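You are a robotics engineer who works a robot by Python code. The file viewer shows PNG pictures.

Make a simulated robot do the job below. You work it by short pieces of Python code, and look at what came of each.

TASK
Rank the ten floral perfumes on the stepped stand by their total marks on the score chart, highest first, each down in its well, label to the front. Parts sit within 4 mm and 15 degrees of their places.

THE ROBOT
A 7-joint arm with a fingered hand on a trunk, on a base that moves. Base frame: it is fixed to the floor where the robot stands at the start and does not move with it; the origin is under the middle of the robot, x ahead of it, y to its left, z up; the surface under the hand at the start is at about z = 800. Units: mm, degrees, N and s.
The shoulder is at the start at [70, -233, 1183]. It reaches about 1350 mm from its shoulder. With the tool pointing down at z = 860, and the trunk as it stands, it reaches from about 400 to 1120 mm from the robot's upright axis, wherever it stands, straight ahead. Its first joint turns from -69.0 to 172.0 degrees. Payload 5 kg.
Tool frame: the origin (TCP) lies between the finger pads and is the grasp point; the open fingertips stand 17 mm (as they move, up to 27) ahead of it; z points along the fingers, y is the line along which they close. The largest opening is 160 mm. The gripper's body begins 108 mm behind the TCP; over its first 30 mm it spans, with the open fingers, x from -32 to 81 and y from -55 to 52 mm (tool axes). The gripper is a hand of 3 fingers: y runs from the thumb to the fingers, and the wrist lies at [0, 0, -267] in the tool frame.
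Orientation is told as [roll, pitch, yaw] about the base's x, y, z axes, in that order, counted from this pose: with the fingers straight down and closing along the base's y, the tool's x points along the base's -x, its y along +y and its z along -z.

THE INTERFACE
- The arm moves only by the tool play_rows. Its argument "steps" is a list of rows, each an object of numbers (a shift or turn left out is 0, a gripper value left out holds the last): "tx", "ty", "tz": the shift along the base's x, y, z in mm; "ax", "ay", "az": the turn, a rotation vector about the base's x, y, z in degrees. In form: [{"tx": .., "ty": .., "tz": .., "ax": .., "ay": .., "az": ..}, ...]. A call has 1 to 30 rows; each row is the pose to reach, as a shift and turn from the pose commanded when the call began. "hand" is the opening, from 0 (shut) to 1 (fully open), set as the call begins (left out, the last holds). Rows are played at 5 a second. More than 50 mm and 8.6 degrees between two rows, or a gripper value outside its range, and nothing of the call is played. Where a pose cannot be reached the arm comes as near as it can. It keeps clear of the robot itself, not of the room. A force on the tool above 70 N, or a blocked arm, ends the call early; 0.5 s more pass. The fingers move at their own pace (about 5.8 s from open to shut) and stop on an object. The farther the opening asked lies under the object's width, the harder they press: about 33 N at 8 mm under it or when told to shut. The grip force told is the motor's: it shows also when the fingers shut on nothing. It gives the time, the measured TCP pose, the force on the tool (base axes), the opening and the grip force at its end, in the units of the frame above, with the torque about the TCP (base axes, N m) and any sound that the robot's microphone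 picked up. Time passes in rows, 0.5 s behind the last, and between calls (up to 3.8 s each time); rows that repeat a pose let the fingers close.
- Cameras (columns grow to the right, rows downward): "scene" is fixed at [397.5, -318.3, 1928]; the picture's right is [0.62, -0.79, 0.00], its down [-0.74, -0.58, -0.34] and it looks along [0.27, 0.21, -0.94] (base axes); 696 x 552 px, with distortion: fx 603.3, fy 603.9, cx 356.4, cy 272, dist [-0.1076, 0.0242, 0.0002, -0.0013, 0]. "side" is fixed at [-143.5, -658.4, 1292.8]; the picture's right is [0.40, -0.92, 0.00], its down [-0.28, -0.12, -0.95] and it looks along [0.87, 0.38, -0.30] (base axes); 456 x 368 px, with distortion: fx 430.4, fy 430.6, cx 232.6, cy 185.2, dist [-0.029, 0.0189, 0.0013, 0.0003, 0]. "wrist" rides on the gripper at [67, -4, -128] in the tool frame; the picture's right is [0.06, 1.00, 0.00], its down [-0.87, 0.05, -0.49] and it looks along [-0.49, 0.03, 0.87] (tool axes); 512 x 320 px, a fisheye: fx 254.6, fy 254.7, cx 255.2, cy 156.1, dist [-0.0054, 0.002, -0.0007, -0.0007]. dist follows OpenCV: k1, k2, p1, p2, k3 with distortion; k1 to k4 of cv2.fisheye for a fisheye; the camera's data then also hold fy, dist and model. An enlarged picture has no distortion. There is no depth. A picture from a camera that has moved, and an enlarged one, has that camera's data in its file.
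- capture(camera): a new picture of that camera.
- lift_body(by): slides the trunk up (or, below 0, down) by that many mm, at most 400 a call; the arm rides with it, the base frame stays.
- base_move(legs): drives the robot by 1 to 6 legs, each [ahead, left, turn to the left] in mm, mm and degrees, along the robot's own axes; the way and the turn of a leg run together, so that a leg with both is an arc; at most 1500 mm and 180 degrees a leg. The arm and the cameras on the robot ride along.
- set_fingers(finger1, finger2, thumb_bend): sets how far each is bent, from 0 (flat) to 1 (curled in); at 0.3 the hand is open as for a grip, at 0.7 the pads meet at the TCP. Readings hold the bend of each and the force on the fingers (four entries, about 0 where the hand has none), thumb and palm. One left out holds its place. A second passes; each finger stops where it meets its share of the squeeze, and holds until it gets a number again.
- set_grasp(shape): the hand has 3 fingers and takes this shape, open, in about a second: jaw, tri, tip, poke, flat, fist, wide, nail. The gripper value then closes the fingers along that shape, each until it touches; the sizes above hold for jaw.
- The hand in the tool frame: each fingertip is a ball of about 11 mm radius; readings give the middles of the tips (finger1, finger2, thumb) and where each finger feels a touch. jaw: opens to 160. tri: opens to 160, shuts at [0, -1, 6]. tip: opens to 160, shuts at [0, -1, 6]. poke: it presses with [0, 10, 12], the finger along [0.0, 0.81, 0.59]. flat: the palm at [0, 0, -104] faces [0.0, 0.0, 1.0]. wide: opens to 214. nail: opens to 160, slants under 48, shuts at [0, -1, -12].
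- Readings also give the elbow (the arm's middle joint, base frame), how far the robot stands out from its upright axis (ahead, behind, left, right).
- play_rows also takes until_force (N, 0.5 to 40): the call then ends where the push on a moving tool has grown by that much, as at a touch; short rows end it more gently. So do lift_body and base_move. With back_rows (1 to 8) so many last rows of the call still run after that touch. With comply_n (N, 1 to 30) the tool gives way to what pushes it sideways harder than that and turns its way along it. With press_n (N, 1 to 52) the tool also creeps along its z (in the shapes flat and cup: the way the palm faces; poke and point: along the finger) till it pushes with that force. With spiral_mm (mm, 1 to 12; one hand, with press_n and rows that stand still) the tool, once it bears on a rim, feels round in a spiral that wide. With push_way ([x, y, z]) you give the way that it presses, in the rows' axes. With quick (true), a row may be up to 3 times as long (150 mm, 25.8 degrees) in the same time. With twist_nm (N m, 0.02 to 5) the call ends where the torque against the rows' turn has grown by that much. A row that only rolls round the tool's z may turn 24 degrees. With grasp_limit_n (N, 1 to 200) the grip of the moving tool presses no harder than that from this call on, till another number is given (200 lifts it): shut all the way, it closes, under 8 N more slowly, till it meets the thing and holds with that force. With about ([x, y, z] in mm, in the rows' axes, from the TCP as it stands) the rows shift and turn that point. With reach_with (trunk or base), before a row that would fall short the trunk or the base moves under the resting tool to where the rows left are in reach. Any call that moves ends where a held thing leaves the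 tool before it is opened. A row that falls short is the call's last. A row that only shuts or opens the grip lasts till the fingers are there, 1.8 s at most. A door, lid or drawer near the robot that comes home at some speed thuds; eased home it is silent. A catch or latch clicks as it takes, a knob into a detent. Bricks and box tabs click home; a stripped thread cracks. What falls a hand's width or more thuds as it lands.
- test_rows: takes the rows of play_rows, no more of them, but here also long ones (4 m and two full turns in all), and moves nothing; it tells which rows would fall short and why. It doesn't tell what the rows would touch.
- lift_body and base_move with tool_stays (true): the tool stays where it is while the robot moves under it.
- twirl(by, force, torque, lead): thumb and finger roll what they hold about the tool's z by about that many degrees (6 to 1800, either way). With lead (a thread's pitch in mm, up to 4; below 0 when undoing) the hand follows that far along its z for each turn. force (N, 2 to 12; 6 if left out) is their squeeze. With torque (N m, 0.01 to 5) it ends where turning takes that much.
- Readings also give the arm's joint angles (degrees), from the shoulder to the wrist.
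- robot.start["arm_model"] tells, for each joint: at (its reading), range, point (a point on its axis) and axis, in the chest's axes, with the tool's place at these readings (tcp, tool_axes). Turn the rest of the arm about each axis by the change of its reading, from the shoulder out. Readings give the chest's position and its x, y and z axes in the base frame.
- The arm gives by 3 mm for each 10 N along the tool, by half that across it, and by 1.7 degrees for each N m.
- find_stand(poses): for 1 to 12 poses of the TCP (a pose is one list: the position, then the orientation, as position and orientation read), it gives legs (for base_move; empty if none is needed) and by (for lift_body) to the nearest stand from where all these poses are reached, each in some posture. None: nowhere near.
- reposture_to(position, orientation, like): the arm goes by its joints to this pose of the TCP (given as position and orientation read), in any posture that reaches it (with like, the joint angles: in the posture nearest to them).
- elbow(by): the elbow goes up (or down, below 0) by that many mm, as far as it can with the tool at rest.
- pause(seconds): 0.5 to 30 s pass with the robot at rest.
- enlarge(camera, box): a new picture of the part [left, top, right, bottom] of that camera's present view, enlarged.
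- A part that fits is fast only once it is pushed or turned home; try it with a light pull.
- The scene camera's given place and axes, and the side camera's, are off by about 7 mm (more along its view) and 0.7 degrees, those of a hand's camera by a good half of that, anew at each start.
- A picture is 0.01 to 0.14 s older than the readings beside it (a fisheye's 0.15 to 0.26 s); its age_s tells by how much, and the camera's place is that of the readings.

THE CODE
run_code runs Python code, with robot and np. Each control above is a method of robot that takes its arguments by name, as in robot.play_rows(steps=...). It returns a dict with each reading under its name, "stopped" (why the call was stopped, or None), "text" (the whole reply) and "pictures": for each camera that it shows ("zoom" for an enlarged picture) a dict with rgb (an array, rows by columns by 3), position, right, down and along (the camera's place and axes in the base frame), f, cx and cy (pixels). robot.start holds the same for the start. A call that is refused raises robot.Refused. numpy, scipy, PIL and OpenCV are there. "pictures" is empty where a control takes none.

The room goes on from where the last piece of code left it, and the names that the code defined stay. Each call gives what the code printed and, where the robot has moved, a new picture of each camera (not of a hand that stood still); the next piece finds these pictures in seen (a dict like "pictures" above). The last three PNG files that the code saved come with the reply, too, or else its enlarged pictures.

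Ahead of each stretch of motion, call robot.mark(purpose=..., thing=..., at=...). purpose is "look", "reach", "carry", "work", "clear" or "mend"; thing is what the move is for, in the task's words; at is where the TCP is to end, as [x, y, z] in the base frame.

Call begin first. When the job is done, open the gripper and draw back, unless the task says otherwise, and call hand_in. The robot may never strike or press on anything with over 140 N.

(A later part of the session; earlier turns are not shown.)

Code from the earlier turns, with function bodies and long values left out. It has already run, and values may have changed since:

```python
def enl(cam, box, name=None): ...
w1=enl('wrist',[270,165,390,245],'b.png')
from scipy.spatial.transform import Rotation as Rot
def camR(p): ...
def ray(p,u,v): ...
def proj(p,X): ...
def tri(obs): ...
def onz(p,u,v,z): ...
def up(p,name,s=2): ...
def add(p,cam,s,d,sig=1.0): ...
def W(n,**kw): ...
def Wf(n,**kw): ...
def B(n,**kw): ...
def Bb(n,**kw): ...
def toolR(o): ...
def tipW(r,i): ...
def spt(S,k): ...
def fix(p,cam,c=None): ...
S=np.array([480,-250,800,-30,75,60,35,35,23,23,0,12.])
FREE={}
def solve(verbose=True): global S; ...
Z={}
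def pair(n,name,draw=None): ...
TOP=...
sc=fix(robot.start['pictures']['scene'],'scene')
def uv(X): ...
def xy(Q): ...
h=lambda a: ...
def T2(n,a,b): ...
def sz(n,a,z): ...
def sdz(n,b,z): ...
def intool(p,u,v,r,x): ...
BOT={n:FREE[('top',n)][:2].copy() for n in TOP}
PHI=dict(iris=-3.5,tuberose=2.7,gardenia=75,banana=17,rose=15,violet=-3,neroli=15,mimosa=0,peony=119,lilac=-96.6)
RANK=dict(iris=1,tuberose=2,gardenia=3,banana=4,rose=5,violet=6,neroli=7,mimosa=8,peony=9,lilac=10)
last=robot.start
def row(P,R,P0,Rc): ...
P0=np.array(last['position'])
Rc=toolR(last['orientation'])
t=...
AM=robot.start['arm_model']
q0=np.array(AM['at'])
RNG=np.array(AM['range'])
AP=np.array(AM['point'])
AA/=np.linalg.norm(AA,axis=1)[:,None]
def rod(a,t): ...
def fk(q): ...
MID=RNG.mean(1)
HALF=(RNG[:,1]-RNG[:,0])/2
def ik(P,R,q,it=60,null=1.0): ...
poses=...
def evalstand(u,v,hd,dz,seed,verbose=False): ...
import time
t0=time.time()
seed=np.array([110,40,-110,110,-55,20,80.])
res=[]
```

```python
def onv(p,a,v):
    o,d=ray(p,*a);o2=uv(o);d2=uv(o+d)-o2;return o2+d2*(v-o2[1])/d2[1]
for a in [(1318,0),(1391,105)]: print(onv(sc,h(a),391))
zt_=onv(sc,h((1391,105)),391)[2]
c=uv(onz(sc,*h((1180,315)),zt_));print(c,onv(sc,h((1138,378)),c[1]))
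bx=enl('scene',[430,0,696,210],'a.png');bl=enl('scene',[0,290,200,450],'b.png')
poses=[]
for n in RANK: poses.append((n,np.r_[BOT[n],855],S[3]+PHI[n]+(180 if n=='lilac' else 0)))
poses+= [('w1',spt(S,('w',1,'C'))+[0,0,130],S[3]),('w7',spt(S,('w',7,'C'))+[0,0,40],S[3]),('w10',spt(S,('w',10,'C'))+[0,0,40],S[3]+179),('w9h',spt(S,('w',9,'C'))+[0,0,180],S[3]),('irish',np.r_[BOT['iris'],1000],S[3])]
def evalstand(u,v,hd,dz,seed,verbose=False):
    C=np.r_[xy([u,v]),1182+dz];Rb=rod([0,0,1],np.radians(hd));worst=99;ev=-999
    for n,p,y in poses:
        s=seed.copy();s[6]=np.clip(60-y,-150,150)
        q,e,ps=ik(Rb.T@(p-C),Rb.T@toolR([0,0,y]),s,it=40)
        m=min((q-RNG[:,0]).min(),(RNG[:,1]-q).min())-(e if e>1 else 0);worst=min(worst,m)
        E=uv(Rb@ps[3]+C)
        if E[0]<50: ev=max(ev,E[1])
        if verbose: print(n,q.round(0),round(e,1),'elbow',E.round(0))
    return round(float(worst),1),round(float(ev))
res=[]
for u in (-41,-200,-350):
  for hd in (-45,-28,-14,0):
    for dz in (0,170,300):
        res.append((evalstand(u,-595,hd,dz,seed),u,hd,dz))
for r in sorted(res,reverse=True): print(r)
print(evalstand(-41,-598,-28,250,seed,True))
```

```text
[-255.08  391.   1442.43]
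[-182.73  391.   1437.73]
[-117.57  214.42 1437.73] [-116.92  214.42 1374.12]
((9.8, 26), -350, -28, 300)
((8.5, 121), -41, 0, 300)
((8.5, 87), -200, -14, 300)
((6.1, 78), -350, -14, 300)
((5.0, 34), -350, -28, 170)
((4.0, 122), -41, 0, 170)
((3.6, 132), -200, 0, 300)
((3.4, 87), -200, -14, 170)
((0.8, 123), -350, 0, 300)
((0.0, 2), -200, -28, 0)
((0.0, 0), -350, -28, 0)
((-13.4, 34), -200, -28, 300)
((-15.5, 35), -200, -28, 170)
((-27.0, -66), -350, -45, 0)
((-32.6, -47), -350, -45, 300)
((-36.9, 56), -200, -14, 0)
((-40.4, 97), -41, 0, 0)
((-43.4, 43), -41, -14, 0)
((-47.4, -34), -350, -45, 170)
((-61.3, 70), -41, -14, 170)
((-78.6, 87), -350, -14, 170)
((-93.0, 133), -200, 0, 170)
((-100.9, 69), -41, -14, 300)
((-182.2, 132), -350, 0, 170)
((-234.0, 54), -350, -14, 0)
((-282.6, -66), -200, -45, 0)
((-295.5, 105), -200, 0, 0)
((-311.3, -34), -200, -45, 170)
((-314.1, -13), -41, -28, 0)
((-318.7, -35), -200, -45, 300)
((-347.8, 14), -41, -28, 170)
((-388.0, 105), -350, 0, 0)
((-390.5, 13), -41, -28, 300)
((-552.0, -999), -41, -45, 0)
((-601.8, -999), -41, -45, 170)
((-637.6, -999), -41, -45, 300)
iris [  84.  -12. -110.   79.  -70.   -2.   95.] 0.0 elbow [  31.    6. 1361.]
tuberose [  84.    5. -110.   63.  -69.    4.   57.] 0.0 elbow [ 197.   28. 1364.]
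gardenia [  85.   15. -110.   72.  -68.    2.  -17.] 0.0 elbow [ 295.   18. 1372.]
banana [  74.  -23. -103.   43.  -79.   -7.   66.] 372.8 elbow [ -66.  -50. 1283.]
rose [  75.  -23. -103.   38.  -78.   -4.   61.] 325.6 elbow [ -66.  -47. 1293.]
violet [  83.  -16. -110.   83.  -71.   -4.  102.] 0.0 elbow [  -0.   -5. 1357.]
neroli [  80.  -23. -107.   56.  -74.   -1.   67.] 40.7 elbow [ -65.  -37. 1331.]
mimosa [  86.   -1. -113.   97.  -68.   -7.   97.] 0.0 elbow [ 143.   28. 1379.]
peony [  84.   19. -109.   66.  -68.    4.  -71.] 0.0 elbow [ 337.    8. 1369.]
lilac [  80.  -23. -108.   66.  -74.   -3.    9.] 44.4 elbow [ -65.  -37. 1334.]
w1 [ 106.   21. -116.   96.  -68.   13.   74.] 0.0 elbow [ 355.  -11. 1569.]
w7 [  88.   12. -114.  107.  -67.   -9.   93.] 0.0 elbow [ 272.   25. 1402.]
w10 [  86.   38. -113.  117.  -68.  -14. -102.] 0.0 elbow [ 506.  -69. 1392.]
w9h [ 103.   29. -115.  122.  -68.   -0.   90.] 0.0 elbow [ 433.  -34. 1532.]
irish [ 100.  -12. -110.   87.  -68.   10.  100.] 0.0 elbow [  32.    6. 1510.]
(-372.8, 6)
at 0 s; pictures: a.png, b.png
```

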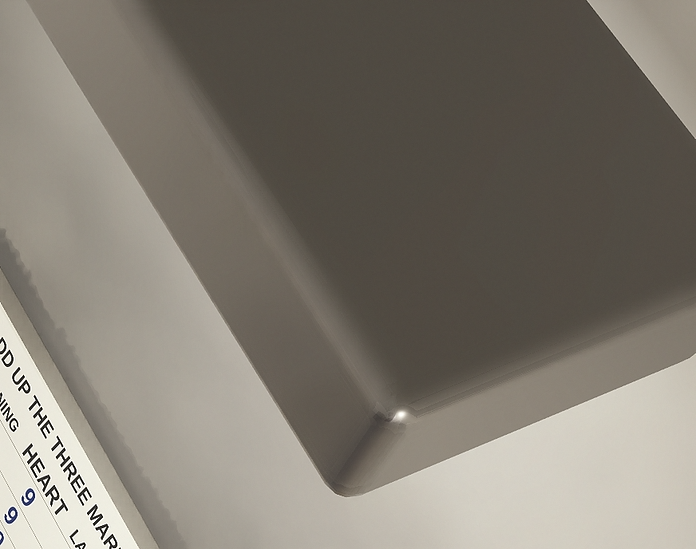

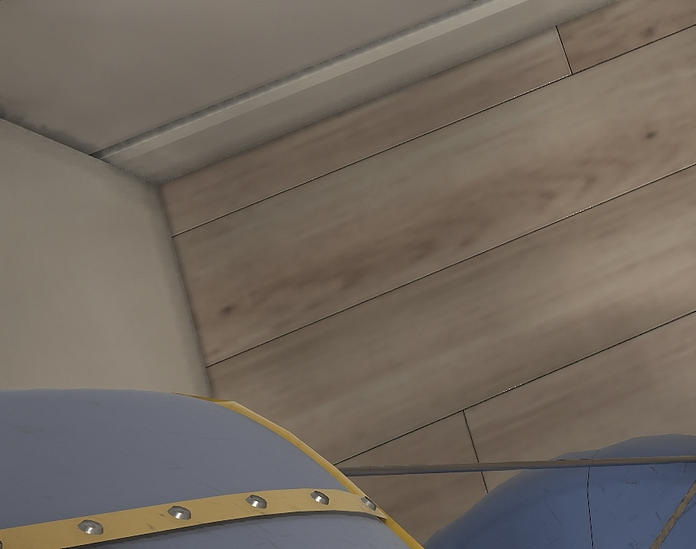

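```python
print([uv(onz(fix(bl,'scene'),*a,0)) for a in [(160,186),(213,398)]])
poses+=[(n+'h',np.r_[BOT[n],1040],S[3]+PHI[n]) for n in ('peony','gardenia','tuberose')]+[('bananah',np.r_[BOT['banana'],980],S[3])]
for u,hd,dz in [(-330,-28,300),(-330,-28,230),(-300,-25,300),(-370,-30,300),(-400,-33,300)]: print(u,hd,dz,evalstand(u,-585,hd,dz,seed))
print(evalstand(-330,-585,-28,300,seed,True))
C=np.r_[xy([-330,-585]),1482];Rb=rod([0,0,1],np.radians(-28))
qa,e,_=ik(np.array([462,-639,-340.]),toolR([0,0,0]),q0,null=0);print(qa,e)
qb,e,_=ik(Rb.T@(xy([-60,-40,1110])-C),Rb.T@toolR([0,0,-30]),seed);print(qb,e)
for s in np.linspace(0,1,9):
    p,R,ps,ax=fk(qa+(qb-qa)*s);print(uv(Rb@p+C).round(0),R[:,2],uv(Rb@ps[3]+C).round(0))
print(xy([-330,-585]))
```

```text
[array([-755.93, -900.67,    0.  ]), array([-528.4 , -902.37,    0.  ])]
-330 -28 300 (10.0, 36)
-330 -28 230 (7.5, 45)
-300 -25 300 (9.6, 48)
-370 -30 300 (9.9, 27)
-400 -33 300 (10.3, 19)
iris [  81.   16. -112.  104.  -67.  -15.   90.] 0.0 elbow [  23.   21. 1381.]
tuberose [  79.   29. -106.   73.  -67.   -3.   42.] 0.0 elbow [ 140.  -20. 1381.]
gardenia [  78.   37. -104.   74.  -67.   -3.  -37.] 0.0 elbow [ 206.  -58. 1382.]
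banana [  79.  -11. -111.   87.  -70.  -10.   81.] 0.0 elbow [-243.   15. 1365.]
rose [  80.   -7. -111.   84.  -69.   -8.   76.] 0.0 elbow [-204.   25. 1370.]
violet [  80.   13. -114.  109.  -68.  -17.   98.] 0.0 elbow [ -13.   28. 1377.]
neroli [  81.    5. -112.   92.  -67.  -10.   72.] 0.0 elbow [ -89.   36. 1382.]
mimosa [  79.   30. -112.  113.  -68.  -19.   81.] 0.0 elbow [ 148.  -25. 1375.]
peony [  78.   37. -104.   62.  -67.    2.  -93.] 0.0 elbow [ 208.  -60. 1382.]
lilac [  81.    3. -114.  101.  -67.  -13.   14.] 0.0 elbow [-107.   36. 1381.]
w1 [ 101.   46. -115.   99.  -72.    5.   52.] 0.0 elbow [ 281. -112. 1552.]
w7 [  78.   44. -109.  115.  -68.  -19.   68.] 0.0 elbow [ 266. -104. 1388.]
w10 [  73.   66. -101.  110.  -66.  -15. -138.] 0.0 elbow [ 397. -272. 1404.]
w9h [  94.   62. -111.  122.  -74.   -7.   58.] 0.0 elbow [ 378. -226. 1493.]
irish [  96.   16. -114.  113.  -67.   -3.   95.] 0.0 elbow [  21.   30. 1531.]
peonyh [  96.   40. -114.   73.  -72.   11.  -86.] 0.0 elbow [ 235.  -69. 1521.]
gardeniah [  97.   39. -114.   85.  -71.    8.  -29.] 0.0 elbow [ 226.  -63. 1530.]
tuberoseh [  98.   31. -114.   84.  -70.    9.   51.] 0.0 elbow [ 158.  -22. 1536.]
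bananah [  93.  -11. -111.   95.  -68.    1.  106.] 0.0 elbow [-248.   27. 1498.]
(10.0, 36)
[  7.01 108.64 -22.32 121.93 -67.67   8.39  28.73] 2.761173992656172e-13
[ 108.61   53.56 -116.27  133.09  -74.17    0.69   79.08] 4.4353235496076074e-13
[ 310. -124. 1142.] [-0. -0. -1.] [ 432. -504. 1656.]
[ 267. -134. 1099.] [ 0.01  0.11 -0.99] [ 450. -521. 1586.]
[ 203. -126. 1065.] [ 0.02  0.22 -0.98] [ 458. -507. 1519.]
[ 128. -109. 1045.] [ 0.    0.3  -0.96] [ 457. -468. 1465.]
[  54.  -90. 1040.] [-0.02  0.33 -0.94] [ 447. -408. 1434.]
[  -9.  -75. 1048.] [-0.05  0.33 -0.94] [ 428. -339. 1430.]
[ -52.  -64. 1062.] [-0.06  0.26 -0.96] [ 401. -269. 1456.]
[ -70.  -53. 1082.] [-0.05  0.15 -0.99] [ 368. -210. 1509.]
[ -60.  -40. 1110.] [-0. -0. -1.] [ 328. -171. 1586.]
[147.01 249.04]
at 0 s; pictures: none, as the robot has not moved
```

```python
robot.mark(purpose='reach',thing='Iris perfume',at=[699.6,0.4,857])
def rep(r):
    print('t',r['t'],'stop',r['stopped'],'pos',r['position'],'uv',uv(r['position']),'ori',r['orientation'],'F',r['force'],'w',r['grip_width'],r['grip_force'],'\n q',r['joint angles'],'elbow',uv(r['elbow']).round(0),r.get('sound',''))
last=robot.base_move(legs=[[70,60,0],[30,206,-28]]);rep(last);print(last['robot x, y, heading'])
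if not last['stopped']:
    last=robot.lift_body(by=300,tool_stays=True);rep(last);print(last['text'])
```

```text
t 2.9 stop None pos [255.1, -542.1, 1134.0] uv [ 318.72 -119.43 1134.  ] ori [0.0, 0.1, -27.9] F [0.2, 0.1, -0.4] w 160.0 0.0 
 q [13.0, 129.1, -8.8, 116.2, -77.6, 36.5, 22.6] elbow [ 338. -559. 1531.] 
[145.6, 250.9, -27.8]
t 8.0 stop None pos [255.6, -543.6, 1133.9] uv [ 319.81 -118.29 1133.9 ] ori [0.1, 0.1, -27.9] F [-0.1, -0.3, -0.4] w 160.0 0.1 
 q [5.6, 109.6, -21.8, 122.2, -66.5, 8.1, 29.2] elbow [ 437. -497. 1661.] 
t: 8.0
position: [255.6, -543.6, 1133.9]
orientation: [0.1, 0.1, -27.9]
force: [-0.1, -0.3, -0.4]
wrist_torque: [0.0, 0.0, -0.02]
grip_width: 160.0
grip_force: 0.1
shape: jaw
bend: [0.3, 0.3, 0.3]
finger forces: [0.0, 0.0, 0.0, 0.0, 0.0, 0.0]
fingertips: [[14.3, 90.2, 6.2], [-15.4, 90.4, 6.1], [0.0, -92.0, 5.0]]
joint angles: [5.6, 109.6, -21.8, 122.2, -66.5, 8.1, 29.2]
elbow: [-134.1, -469.9, 1660.7]
trunk travel left (down, up): [-873.0, 67.0]
robot x, y, heading: [145.5, 250.6, -27.7]
stands out: [527.0, 280.0, 280.0, 871.0]
chest position: [147.0, 240.5, 1483.7]
chest axes: [[0.8835, -0.4684, -0.002], [0.4685, 0.8835, 0.0063], [-0.0012, -0.0065, 1.0]]
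at 8 s; pictures: scene, wrist, side
```

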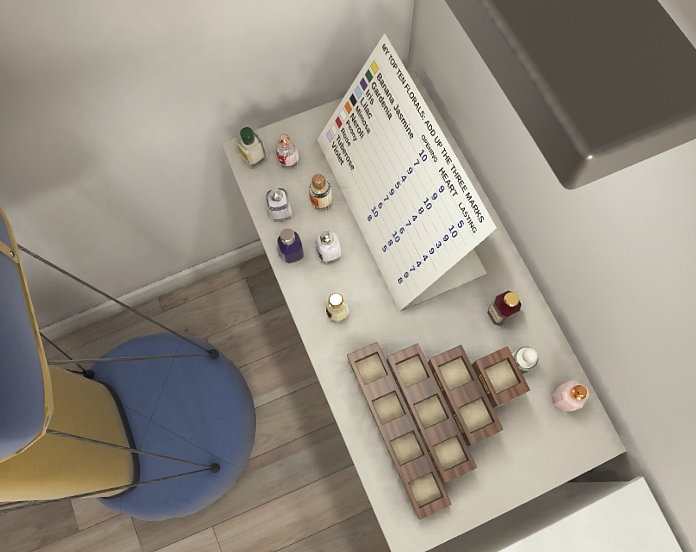

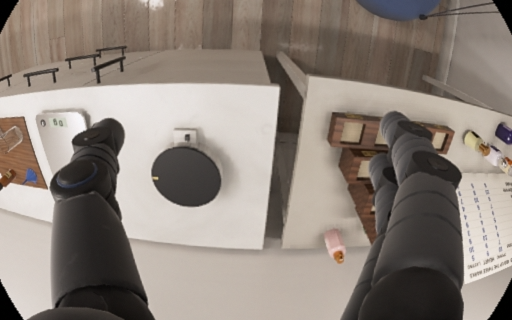

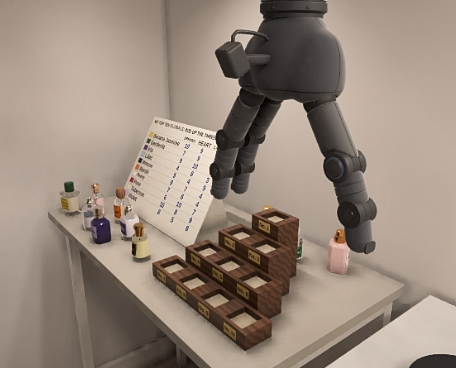

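```python
wr2=enl('wrist',[300,90,460,270]); r_wr2=last
last=robot.reposture_to(position=[float(a) for a in xy([-40,-50,1110])],orientation=[0,0,-30],like=[108,55,-116,133,-74,1,79]);rep(last)
up(wr2,'a.png')
wr3=enl('wrist',[150,100,390,320]); up(wr3,'b.png')
```

```text
t 17.3 stop None pos [484.3, -257.8, 1109.8] uv [ -39.77  -49.82 1109.8 ] ori [0.2, 0.0, -29.9] F [-0.2, -0.4, -0.3] w 160.0 0.0 
 q [109.8, 55.6, -116.8, 135.3, -75.0, 0.5, 79.1] elbow [ 346. -186. 1586.]
at 17 s; pictures: scene, wrist, side, a.png, b.png
```

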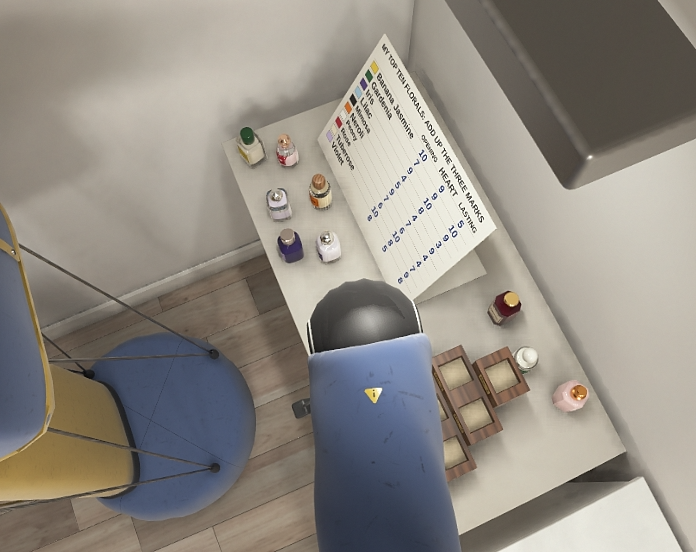

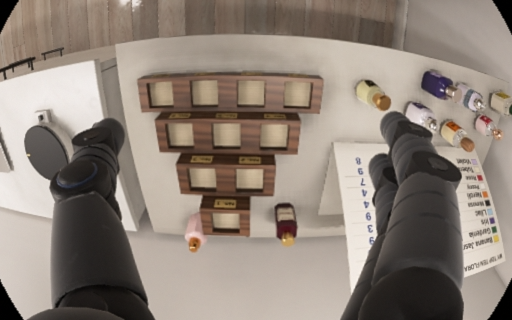

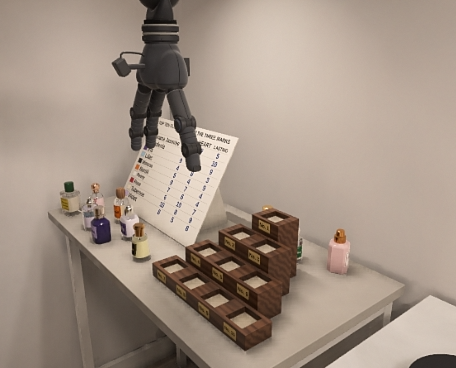

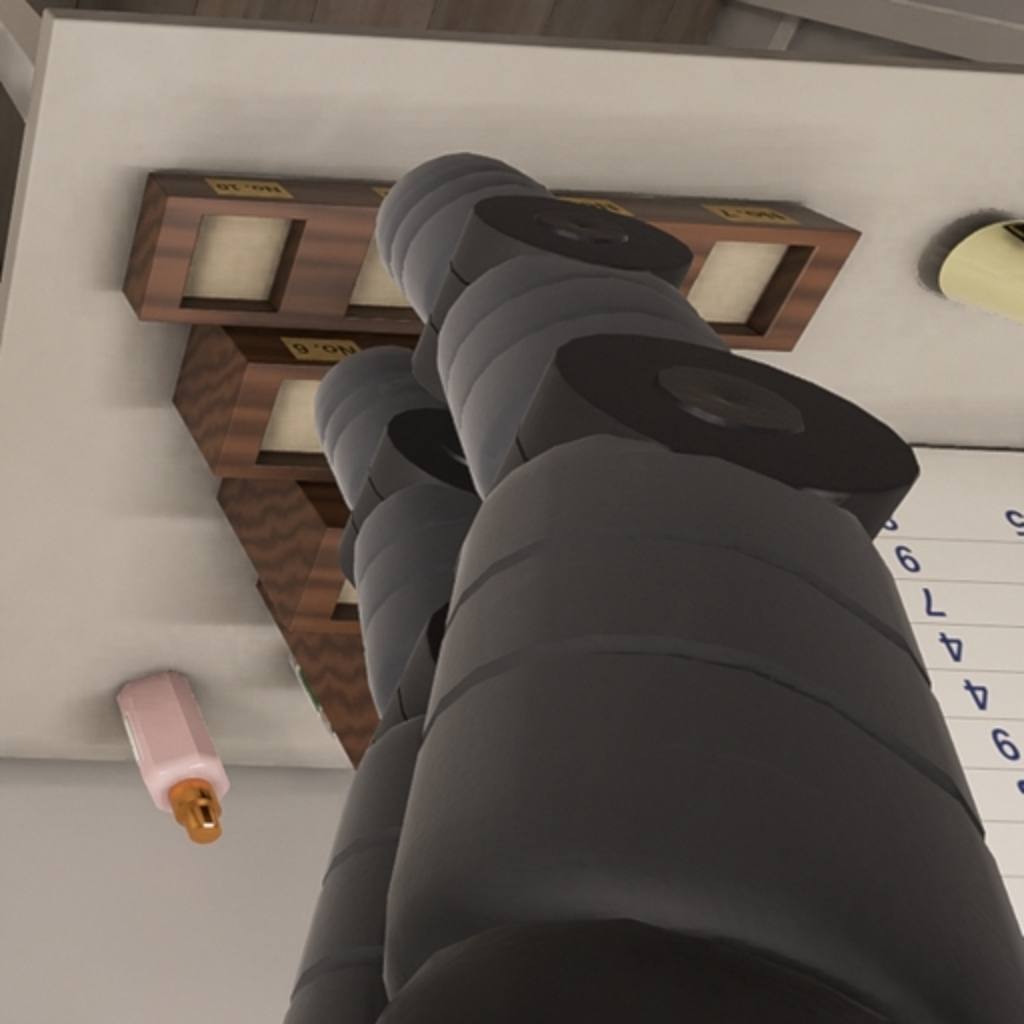

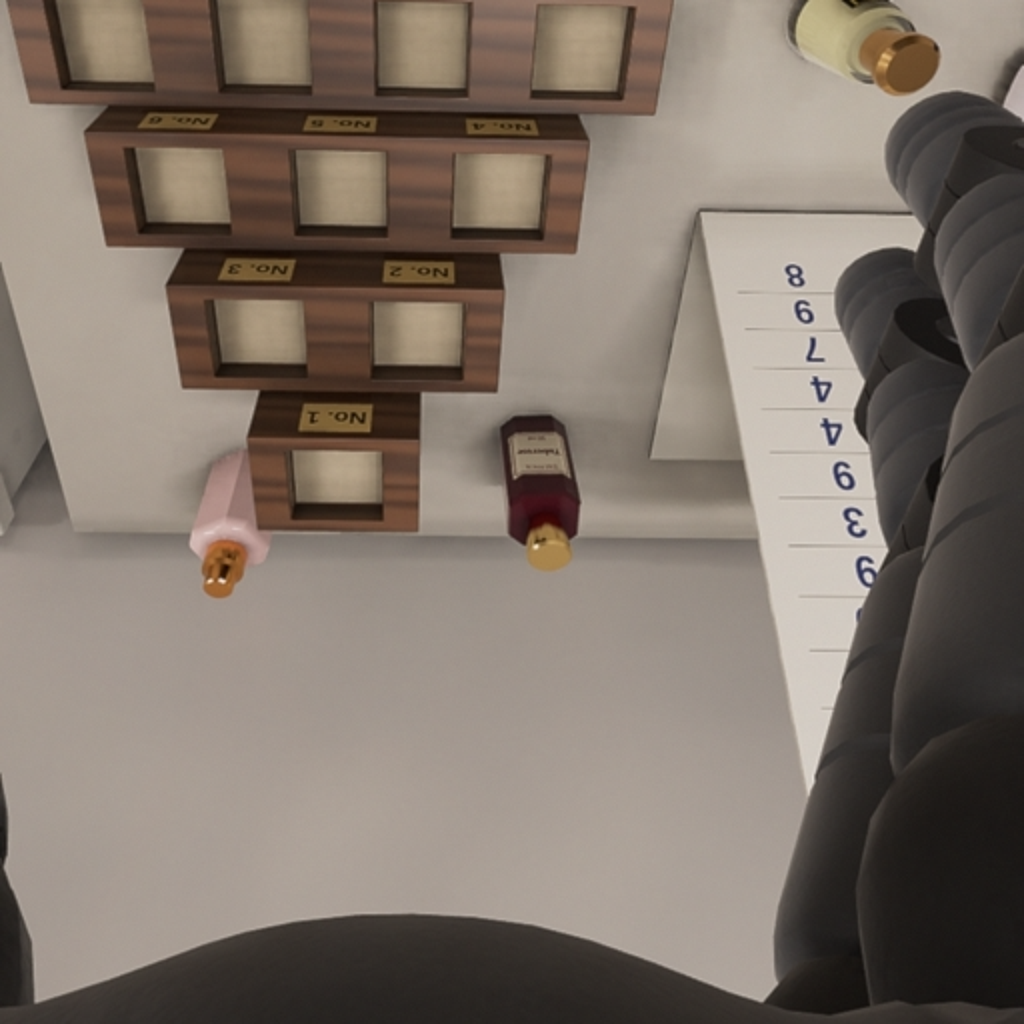

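```python
wr4=enl('wrist',[135,65,330,245]); up(wr4,'a.png')
wr5=enl('wrist',[345,55,512,170]); up(wr5,'b.png')
h3=enl('side',[125,115,210,180]); up(h3,'c.png'); r_h3=last
for i in range(3): print((proj(fix(h3,'side'),tipW(last,i))+.5)*2-.5)
print(last['fingertips'])
```

```text
[[129.28 351.68]]
[[280.73 329.24]]
[[739.68 558.49]]
[[14.3, 90.2, 6.2], [-15.4, 90.4, 6.1], [0.0, -92.0, 5.0]]
at 17 s; pictures: a.png, b.png, c.png
```

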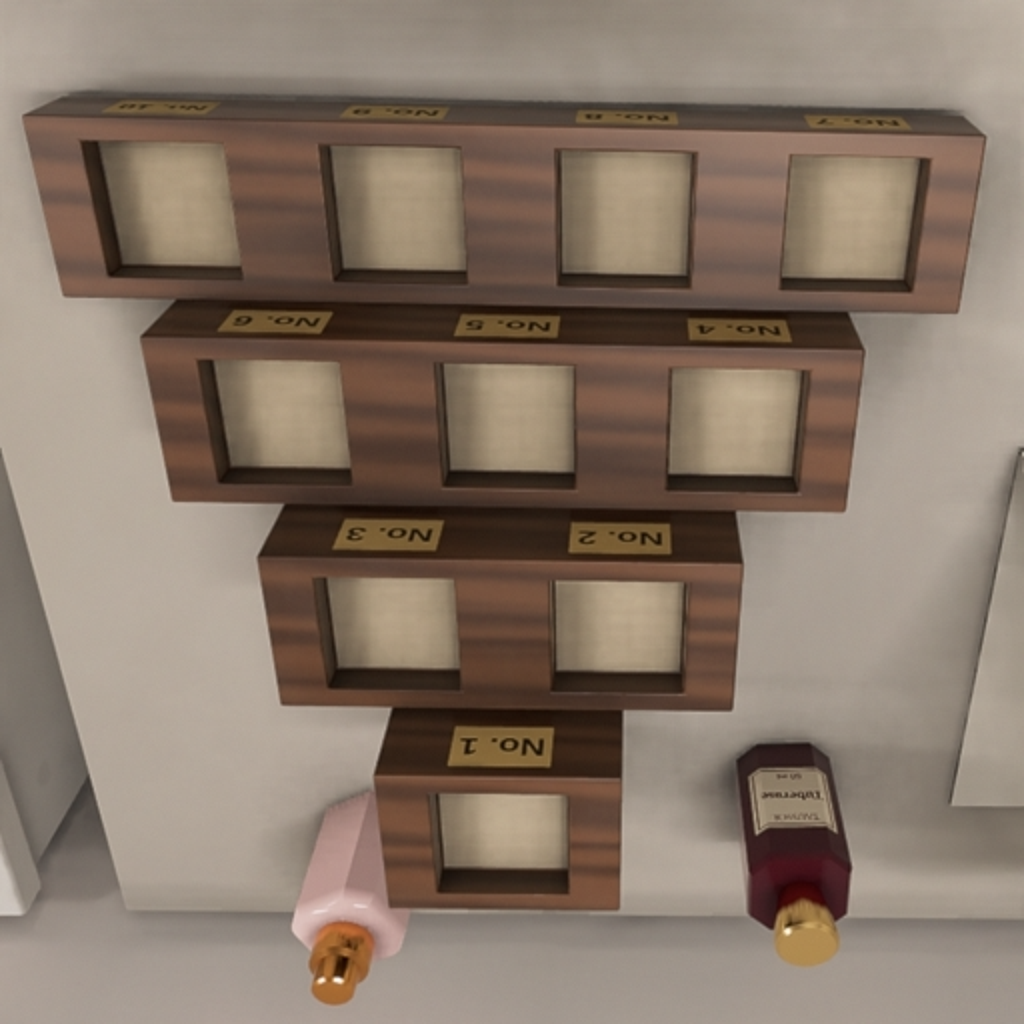

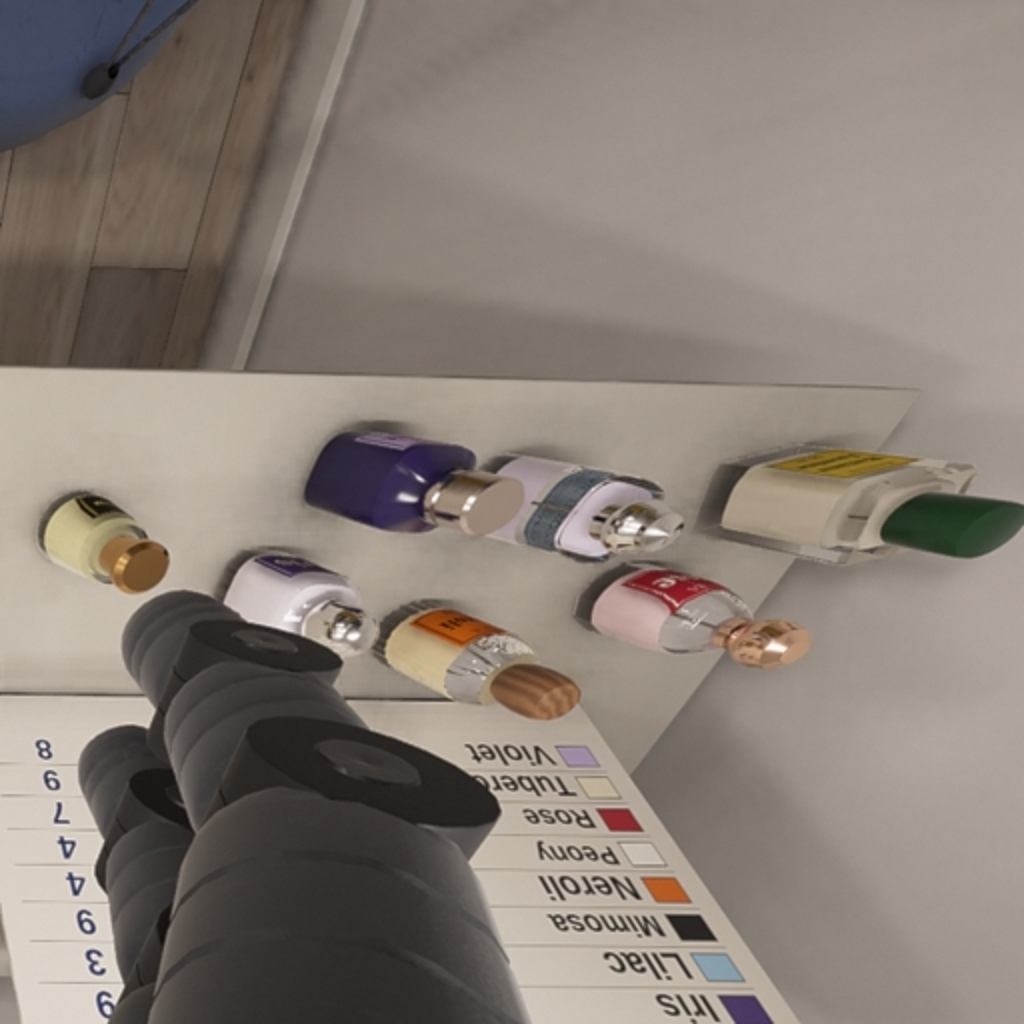

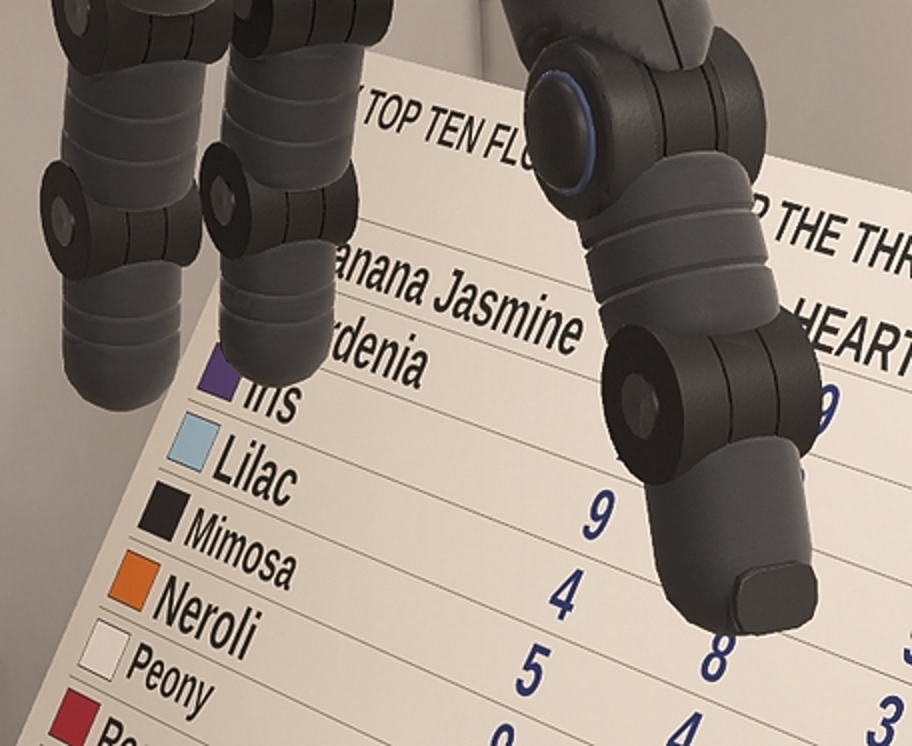

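```python
add(wr4,'wrist',2,{**W(10,FR=(79,139),FL=(224,142),BL=(243,280),BR=(107,277)),**W(9,FR=(318,143),FL=(461,146),BL=(468,283),BR=(333,281)),**W(8,FR=(556,148),FL=(697,152),BL=(692,288),BR=(558,285)),**W(7,FR=(790,154),FL=(932,157),BL=(914,292),BR=(780,289)),**W(6,FR=(196,359),FL=(340,361),BL=(353,485),BR=(217,483)),**W(5,FR=(435,362),FL=(577,364),BL=(577,489),BR=(442,487)),**W(4,FR=(669,366),FL=(811,369),BL=(800,492),BR=(666,490)),**W(3,FR=(312,577),FL=(456,578),BL=(462,690),BR=(327,689)),**W(2,FR=(551,580),FL=(688,582),BL=(685,693),BR=(551,691)),**W(1,FR=(428,793),FL=(570,794),BL=(569,894),BR=(436,892)),**B(0,FR=(23,115),FL=(986,135),BL=(959,312),BR=(62,296)),**B(1,FR=(141,336),FL=(865,349),BL=(847,511),BR=(172,501)),**B(2,FR=(258,557),FL=(743,563),BL=(733,710),BR=(281,705)),**B(3,FR=(374,775),FL=(622,778),BL=(619,909),BR=(390,907)),('top','tuberose'):(807,939),('top','peony'):(334,987)})
add(wr2,'wrist',2,{**W(10,FR=(203,213),FL=(307,220),BL=(278,312),BR=(181,307)),**W(7,FR=(716,240),FL=(817,246),BL=(764,336)),**B(0,FR=(169,197),FL=(861,234),BL=(791,351),BR=(139,320)),**Bb(0,FR=(149,172),BR=(122,290)),**B(1,FR=(249,362),BR=(218,477)),**Bb(1,BR=(173,401)),**W(6,FR=(283,378),BR=(255,464))})
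add(wr5,'wrist',2,{('top','mimosa'):(144,567),('top','violet'):(495,505),('top','lilac'):(673,532),('top','rose'):(792,645)},sig=1.5)
add(h3,'side',2,{('X',)+tuple(tipW(r_h3,0)):(121,354),('X',)+tuple(tipW(r_h3,1)):(276,329),('X',)+tuple(tipW(r_h3,2)):(736,560)},sig=1.5)
FREE[('c','iris')]=np.array([699.56,0.36,881.2]);FREE[('c','gardenia')]=np.array([751.49,-426.38,874.2])
add(Z['iris']['scene'],'scene',1,{('c','iris'):(328,187)},sig=2);add(Z['iris']['side'],'side',1.5,{('c','iris'):(1047-696,141)},sig=1.5)
add(Z['gardenia']['scene'],'scene',1,{('c','gardenia'):(404,227)},sig=2);add(w1,'wrist',1,{('c','gardenia'):(311,270)},sig=1.5)
solve()
for k in FREE: BOT[k[1]]=FREE[k][:2].copy();print(k,FREE[k],uv(FREE[k]))
for n in range(1,11): print(n,spt(S,('w',n,'C')))
```

```text
S [ 511.4  -316.57  800.31  -27.97   78.14   61.81   31.16   35.26   23.43
   23.39    1.44   12.03] 
sd [0.5  0.41 0.55 0.05]
{'scene': array([-1.2 ,  6.82, -6.57,  0.38,  0.28,  0.33]), 'side': array([-1.74,  3.6 , -0.04,  0.52, -0.03,  0.19]), 'wrist': array([ 1.56,  0.96,  3.5 ,  0.53, -0.12, -0.49])}
rms 0.6586976982309419
scene ('b', 3, 'FL') [-3.06  1.46]
scene ('b', 2, 'FL') [-2.12  1.91]
wrist ('b', 1, 'FR') [ 2.15 -0.36]
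wrist ('top', 'tuberose') [0.94 3.57]
wrist ('top', 'peony') [-0.1   3.27]
('top', 'banana') [772.91 267.59 896.91] [-638.58  -43.    896.91]
('top', 'rose') [812.38 203.69 891.77] [-600.66   21.84  891.77]
('top', 'lilac') [710.11 136.43 892.04] [-493.29  -36.95  892.04]
('top', 'neroli') [780.35  85.52 900.75] [-481.27   48.97  900.75]
('top', 'violet') [656.62  59.24 893.3 ] [-400.02  -47.99  893.3 ]
('top', 'mimosa') [615.99 -91.29 887.81] [-248.02  -13.28  887.81]
('top', 'tuberose') [ 810.07 -341.64  902.45] [-117.93  275.55  902.45]
('top', 'peony') [ 749.49 -532.08  898.47] [ 78.68 311.36 898.47]
('c', 'iris') [701.88   0.33 880.73] [-369.23   19.62  880.73]
('c', 'gardenia') [ 753.5  -427.21  873.18] [-15.83 265.72 873.18]
1 [ 675.17 -403.54  937.25]
2 [ 638.9  -340.04  901.99]
3 [ 602.26 -409.05  901.99]
4 [ 602.63 -276.55  866.73]
5 [ 565.99 -345.56  866.73]
6 [ 529.34 -414.57  866.73]
7 [ 566.37 -213.05  831.48]
8 [ 529.72 -282.06  831.48]
9 [ 493.07 -351.07  831.48]
10 [ 456.43 -420.09  831.48]
at 17 s; pictures: none, as the robot has not moved
```

```python
from scipy.ndimage import gaussian_filter1d
CMD={'P':xy([-40,-50,1110])*0+np.array(last['position']),'o':np.array([0,0,-30.])}
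def path(wps,rad=60,vmax=42,acc=12,wmax=7.5,nmin=1,end_acc=None):
    # wps: [x,y,z,roll,pitch,yaw]; rounded corners, smooth speed
    Wp=np.array([np.r_[CMD['P'],CMD['o']]]+[np.array(w,float) for w in wps]);pts=[Wp[0]]
    L=lambda d:np.maximum(np.linalg.norm(d[...,:3],axis=-1),np.linalg.norm(d[...,3:],axis=-1)*vmax/wmax)
    rads=list(rad) if np.ndim(rad) else [rad]*len(Wp)
    for i in range(1,len(Wp)-1):
        a,b,c=Wp[i-1:i+2];r=rads[i-1]
        p=b+(a-b)*min(r/L(a-b),1 if i==1 else .5);q=b+(c-b)*min(r/L(c-b),1 if i==len(Wp)-2 else .5)
        for t in np.linspace(0,1,21): pts.append((1-t)**2*p+2*t*(1-t)*b+t*t*q)
    pts.append(Wp[-1]);pts=np.array(pts);s=np.r_[0,np.cumsum(L(np.diff(pts,axis=0))+1e-9)]
    ss=np.linspace(0,s[-1],2001);sm=(ss[1:]+ss[:-1])/2
    v=np.minimum(vmax,np.minimum(np.sqrt(2*acc*sm),np.sqrt(2*(end_acc or acc)*(s[-1]-sm))));t=np.r_[0,np.cumsum(np.diff(ss)/v)]
    n=max(nmin,int(np.ceil(t[-1])));si=np.interp(np.linspace(0,t[-1],n+1)[1:],t,ss)
    return np.array([np.interp(si,s,pts[:,j]) for j in range(6)]).T
def rows_of(Q): return [row(q[:3],toolR(q[3:]),CMD['P'],toolR(CMD['o'])) for q in Q]
def play(Q,quiet=False,**kw):
    global last
    assert len(Q)<=30,len(Q)
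    last=robot.play_rows(steps=rows_of(Q),**kw)
    if last['stopped']: CMD['P']=np.array(last['position'],float);CMD['o']=np.array(last['orientation'],float)
    else: CMD['P']=np.array(Q[-1][:3]);CMD['o']=np.array(Q[-1][3:])
    if not quiet: rep(last)
    return last
def ok(Q):
    t=robot.test_rows(steps=rows_of(Q))['text']
    if not t.startswith('every'): print(t)
    return t.startswith('every')
def PZ(p,z,y): return [p[0],p[1],z,0,0,y]
y=S[3]+PHI['iris']
robot.mark(purpose='reach',thing='Iris perfume',at=[*map(float,BOT['iris']),855])
Q=path([PZ(xy([-369,5]),1040,y),PZ(BOT['iris'],945,y)],rad=90,nmin=16);print(len(Q))
if ok(Q): play(Q,hand=64/160);print(last['fingertips'],last['bend'])
wi=enl('wrist',[140,30,400,260]);up(wi,'a.png')
hs=enl('side',[80,120,190,240]);up(hs,'b.png')
```

```text
16
t 20.9 stop None pos [702.0, 1.7, 945.0] uv [-370.49   19.08  945.  ] ori [0.0, 0.2, -31.6] F [0.5, -0.2, 0.1] w 62.7 0.0 
 q [91.3, 15.0, -115.2, 110.6, -66.2, -7.4, 97.3] elbow [  17.   37. 1480.] 
[[14.5, 42.3, 5.9], [-15.2, 42.2, 6.4], [-0.1, -44.5, 4.3]] [0.54, 0.54, 0.54]
at 21 s; pictures: scene, wrist, side, a.png, b.png
```

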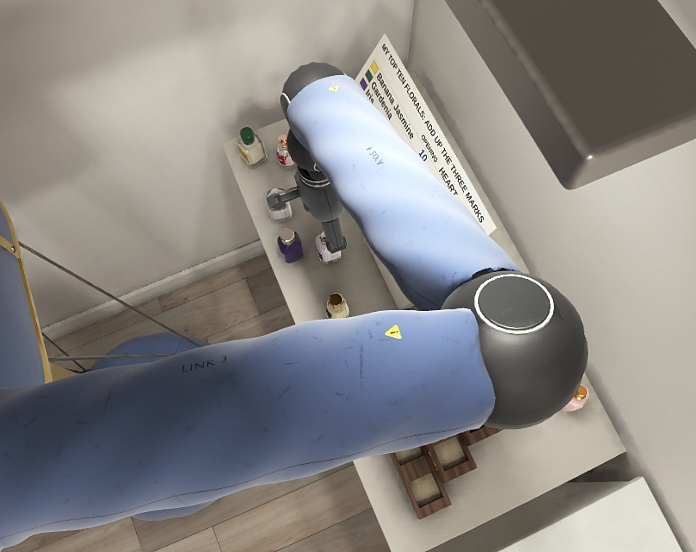

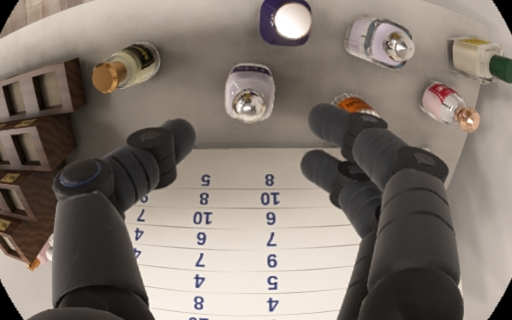

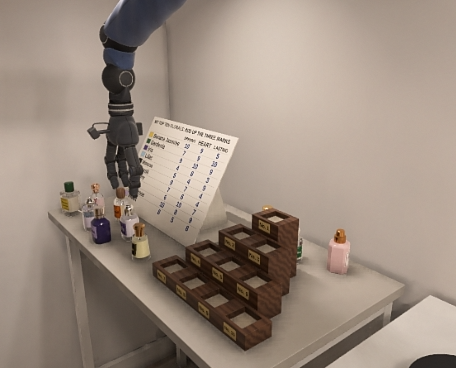

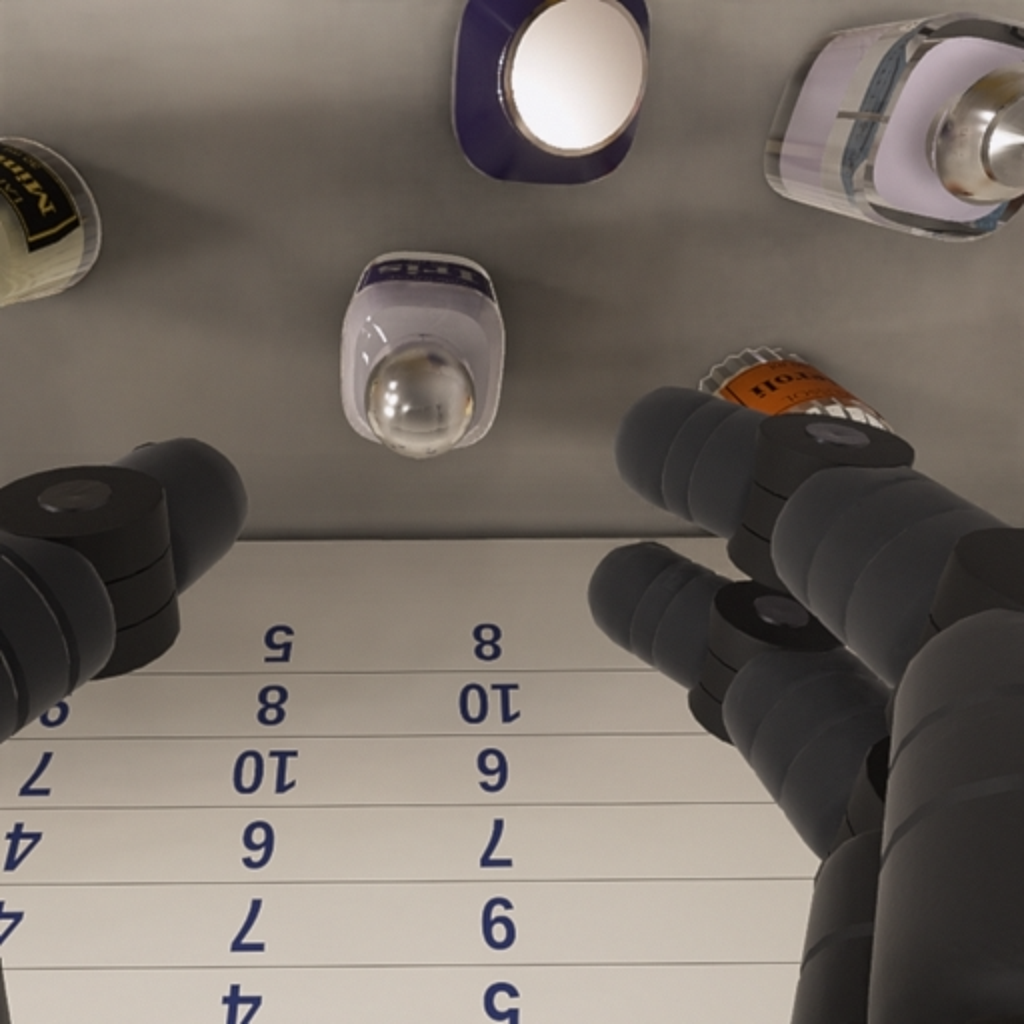

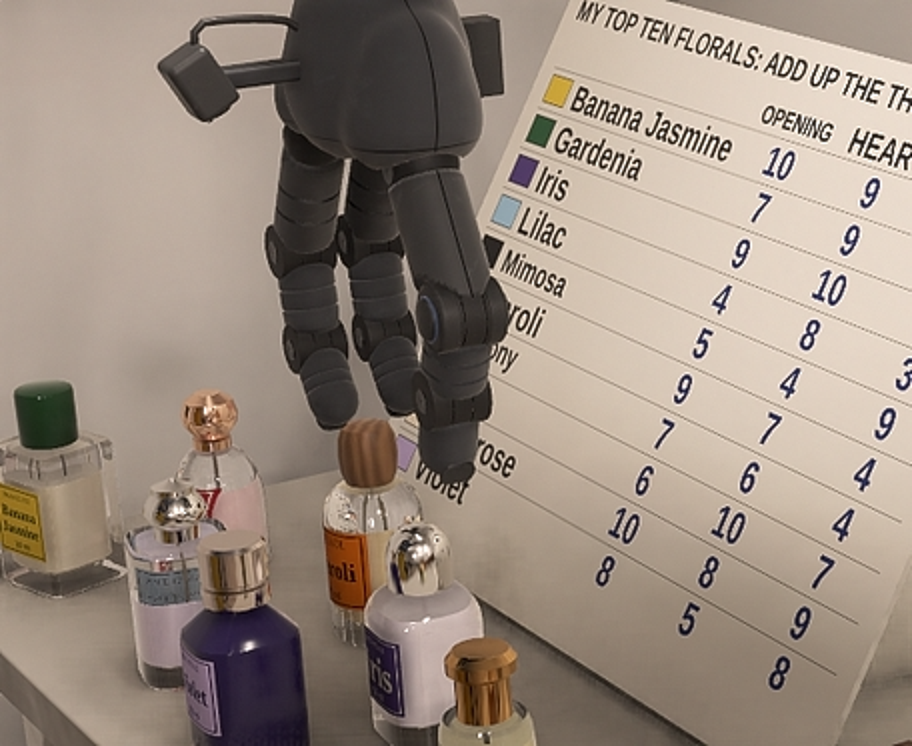

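```python
fw=fix(wi,'wrist');raw=fix(seen['wrist'],'wrist')
print('f distal',intool(fw,*h((838,432)),last,27),'th distal',intool(fw,*h((75,495)),last,14))
print('f mid',intool(raw,417,159,last,28),'th mid',intool(raw,80,174,last,17))
def totool(X,r): return toolR(r['orientation']).T@(X-np.array(r['position']))
fs=fix(hs,'side')
for a,b in [((fw,)+h((838,432)),(289,353)),((fw,)+h((75,495)),(421,405)),((raw,417,159),(271,251)),((raw,80,174),(428,322))]:
    X,e=tri([a,(fs,)+h(b)]);print(totool(X,last),e)
print('iris pred',(proj(fw,FREE[('c','iris')])+.5)*2-.5,'violet',(proj(fw,FREE[('top','violet')])+.5)*2-.5)
wm=enl('wrist',[85,25,170,110]);up(wm,'a.png',2)
wl=enl('wrist',[335,0,425,85]);up(wl,'b.png',1)
wro=enl('wrist',[410,70,490,145]);up(wro,'c.png',2)
```

```text
f distal [ 27.    56.3  -17.84] th distal [ 14.   -48.24 -23.2 ]
f mid [ 28.    58.87 -58.14] th mid [ 17.   -62.27 -61.6 ]
[ 25.81  59.34 -12.44] [0.68, 0.68]
[ 11.79 -50.75 -17.  ] [0.78, 0.78]
[ 29.08  59.24 -57.64] [1.23, 1.23]
[ 13.23 -67.68 -55.33] [0.74, 0.74]
iris pred [[421.77 405.61]] violet [[581.11  76.28]]
at 21 s; pictures: a.png, b.png, c.png
```

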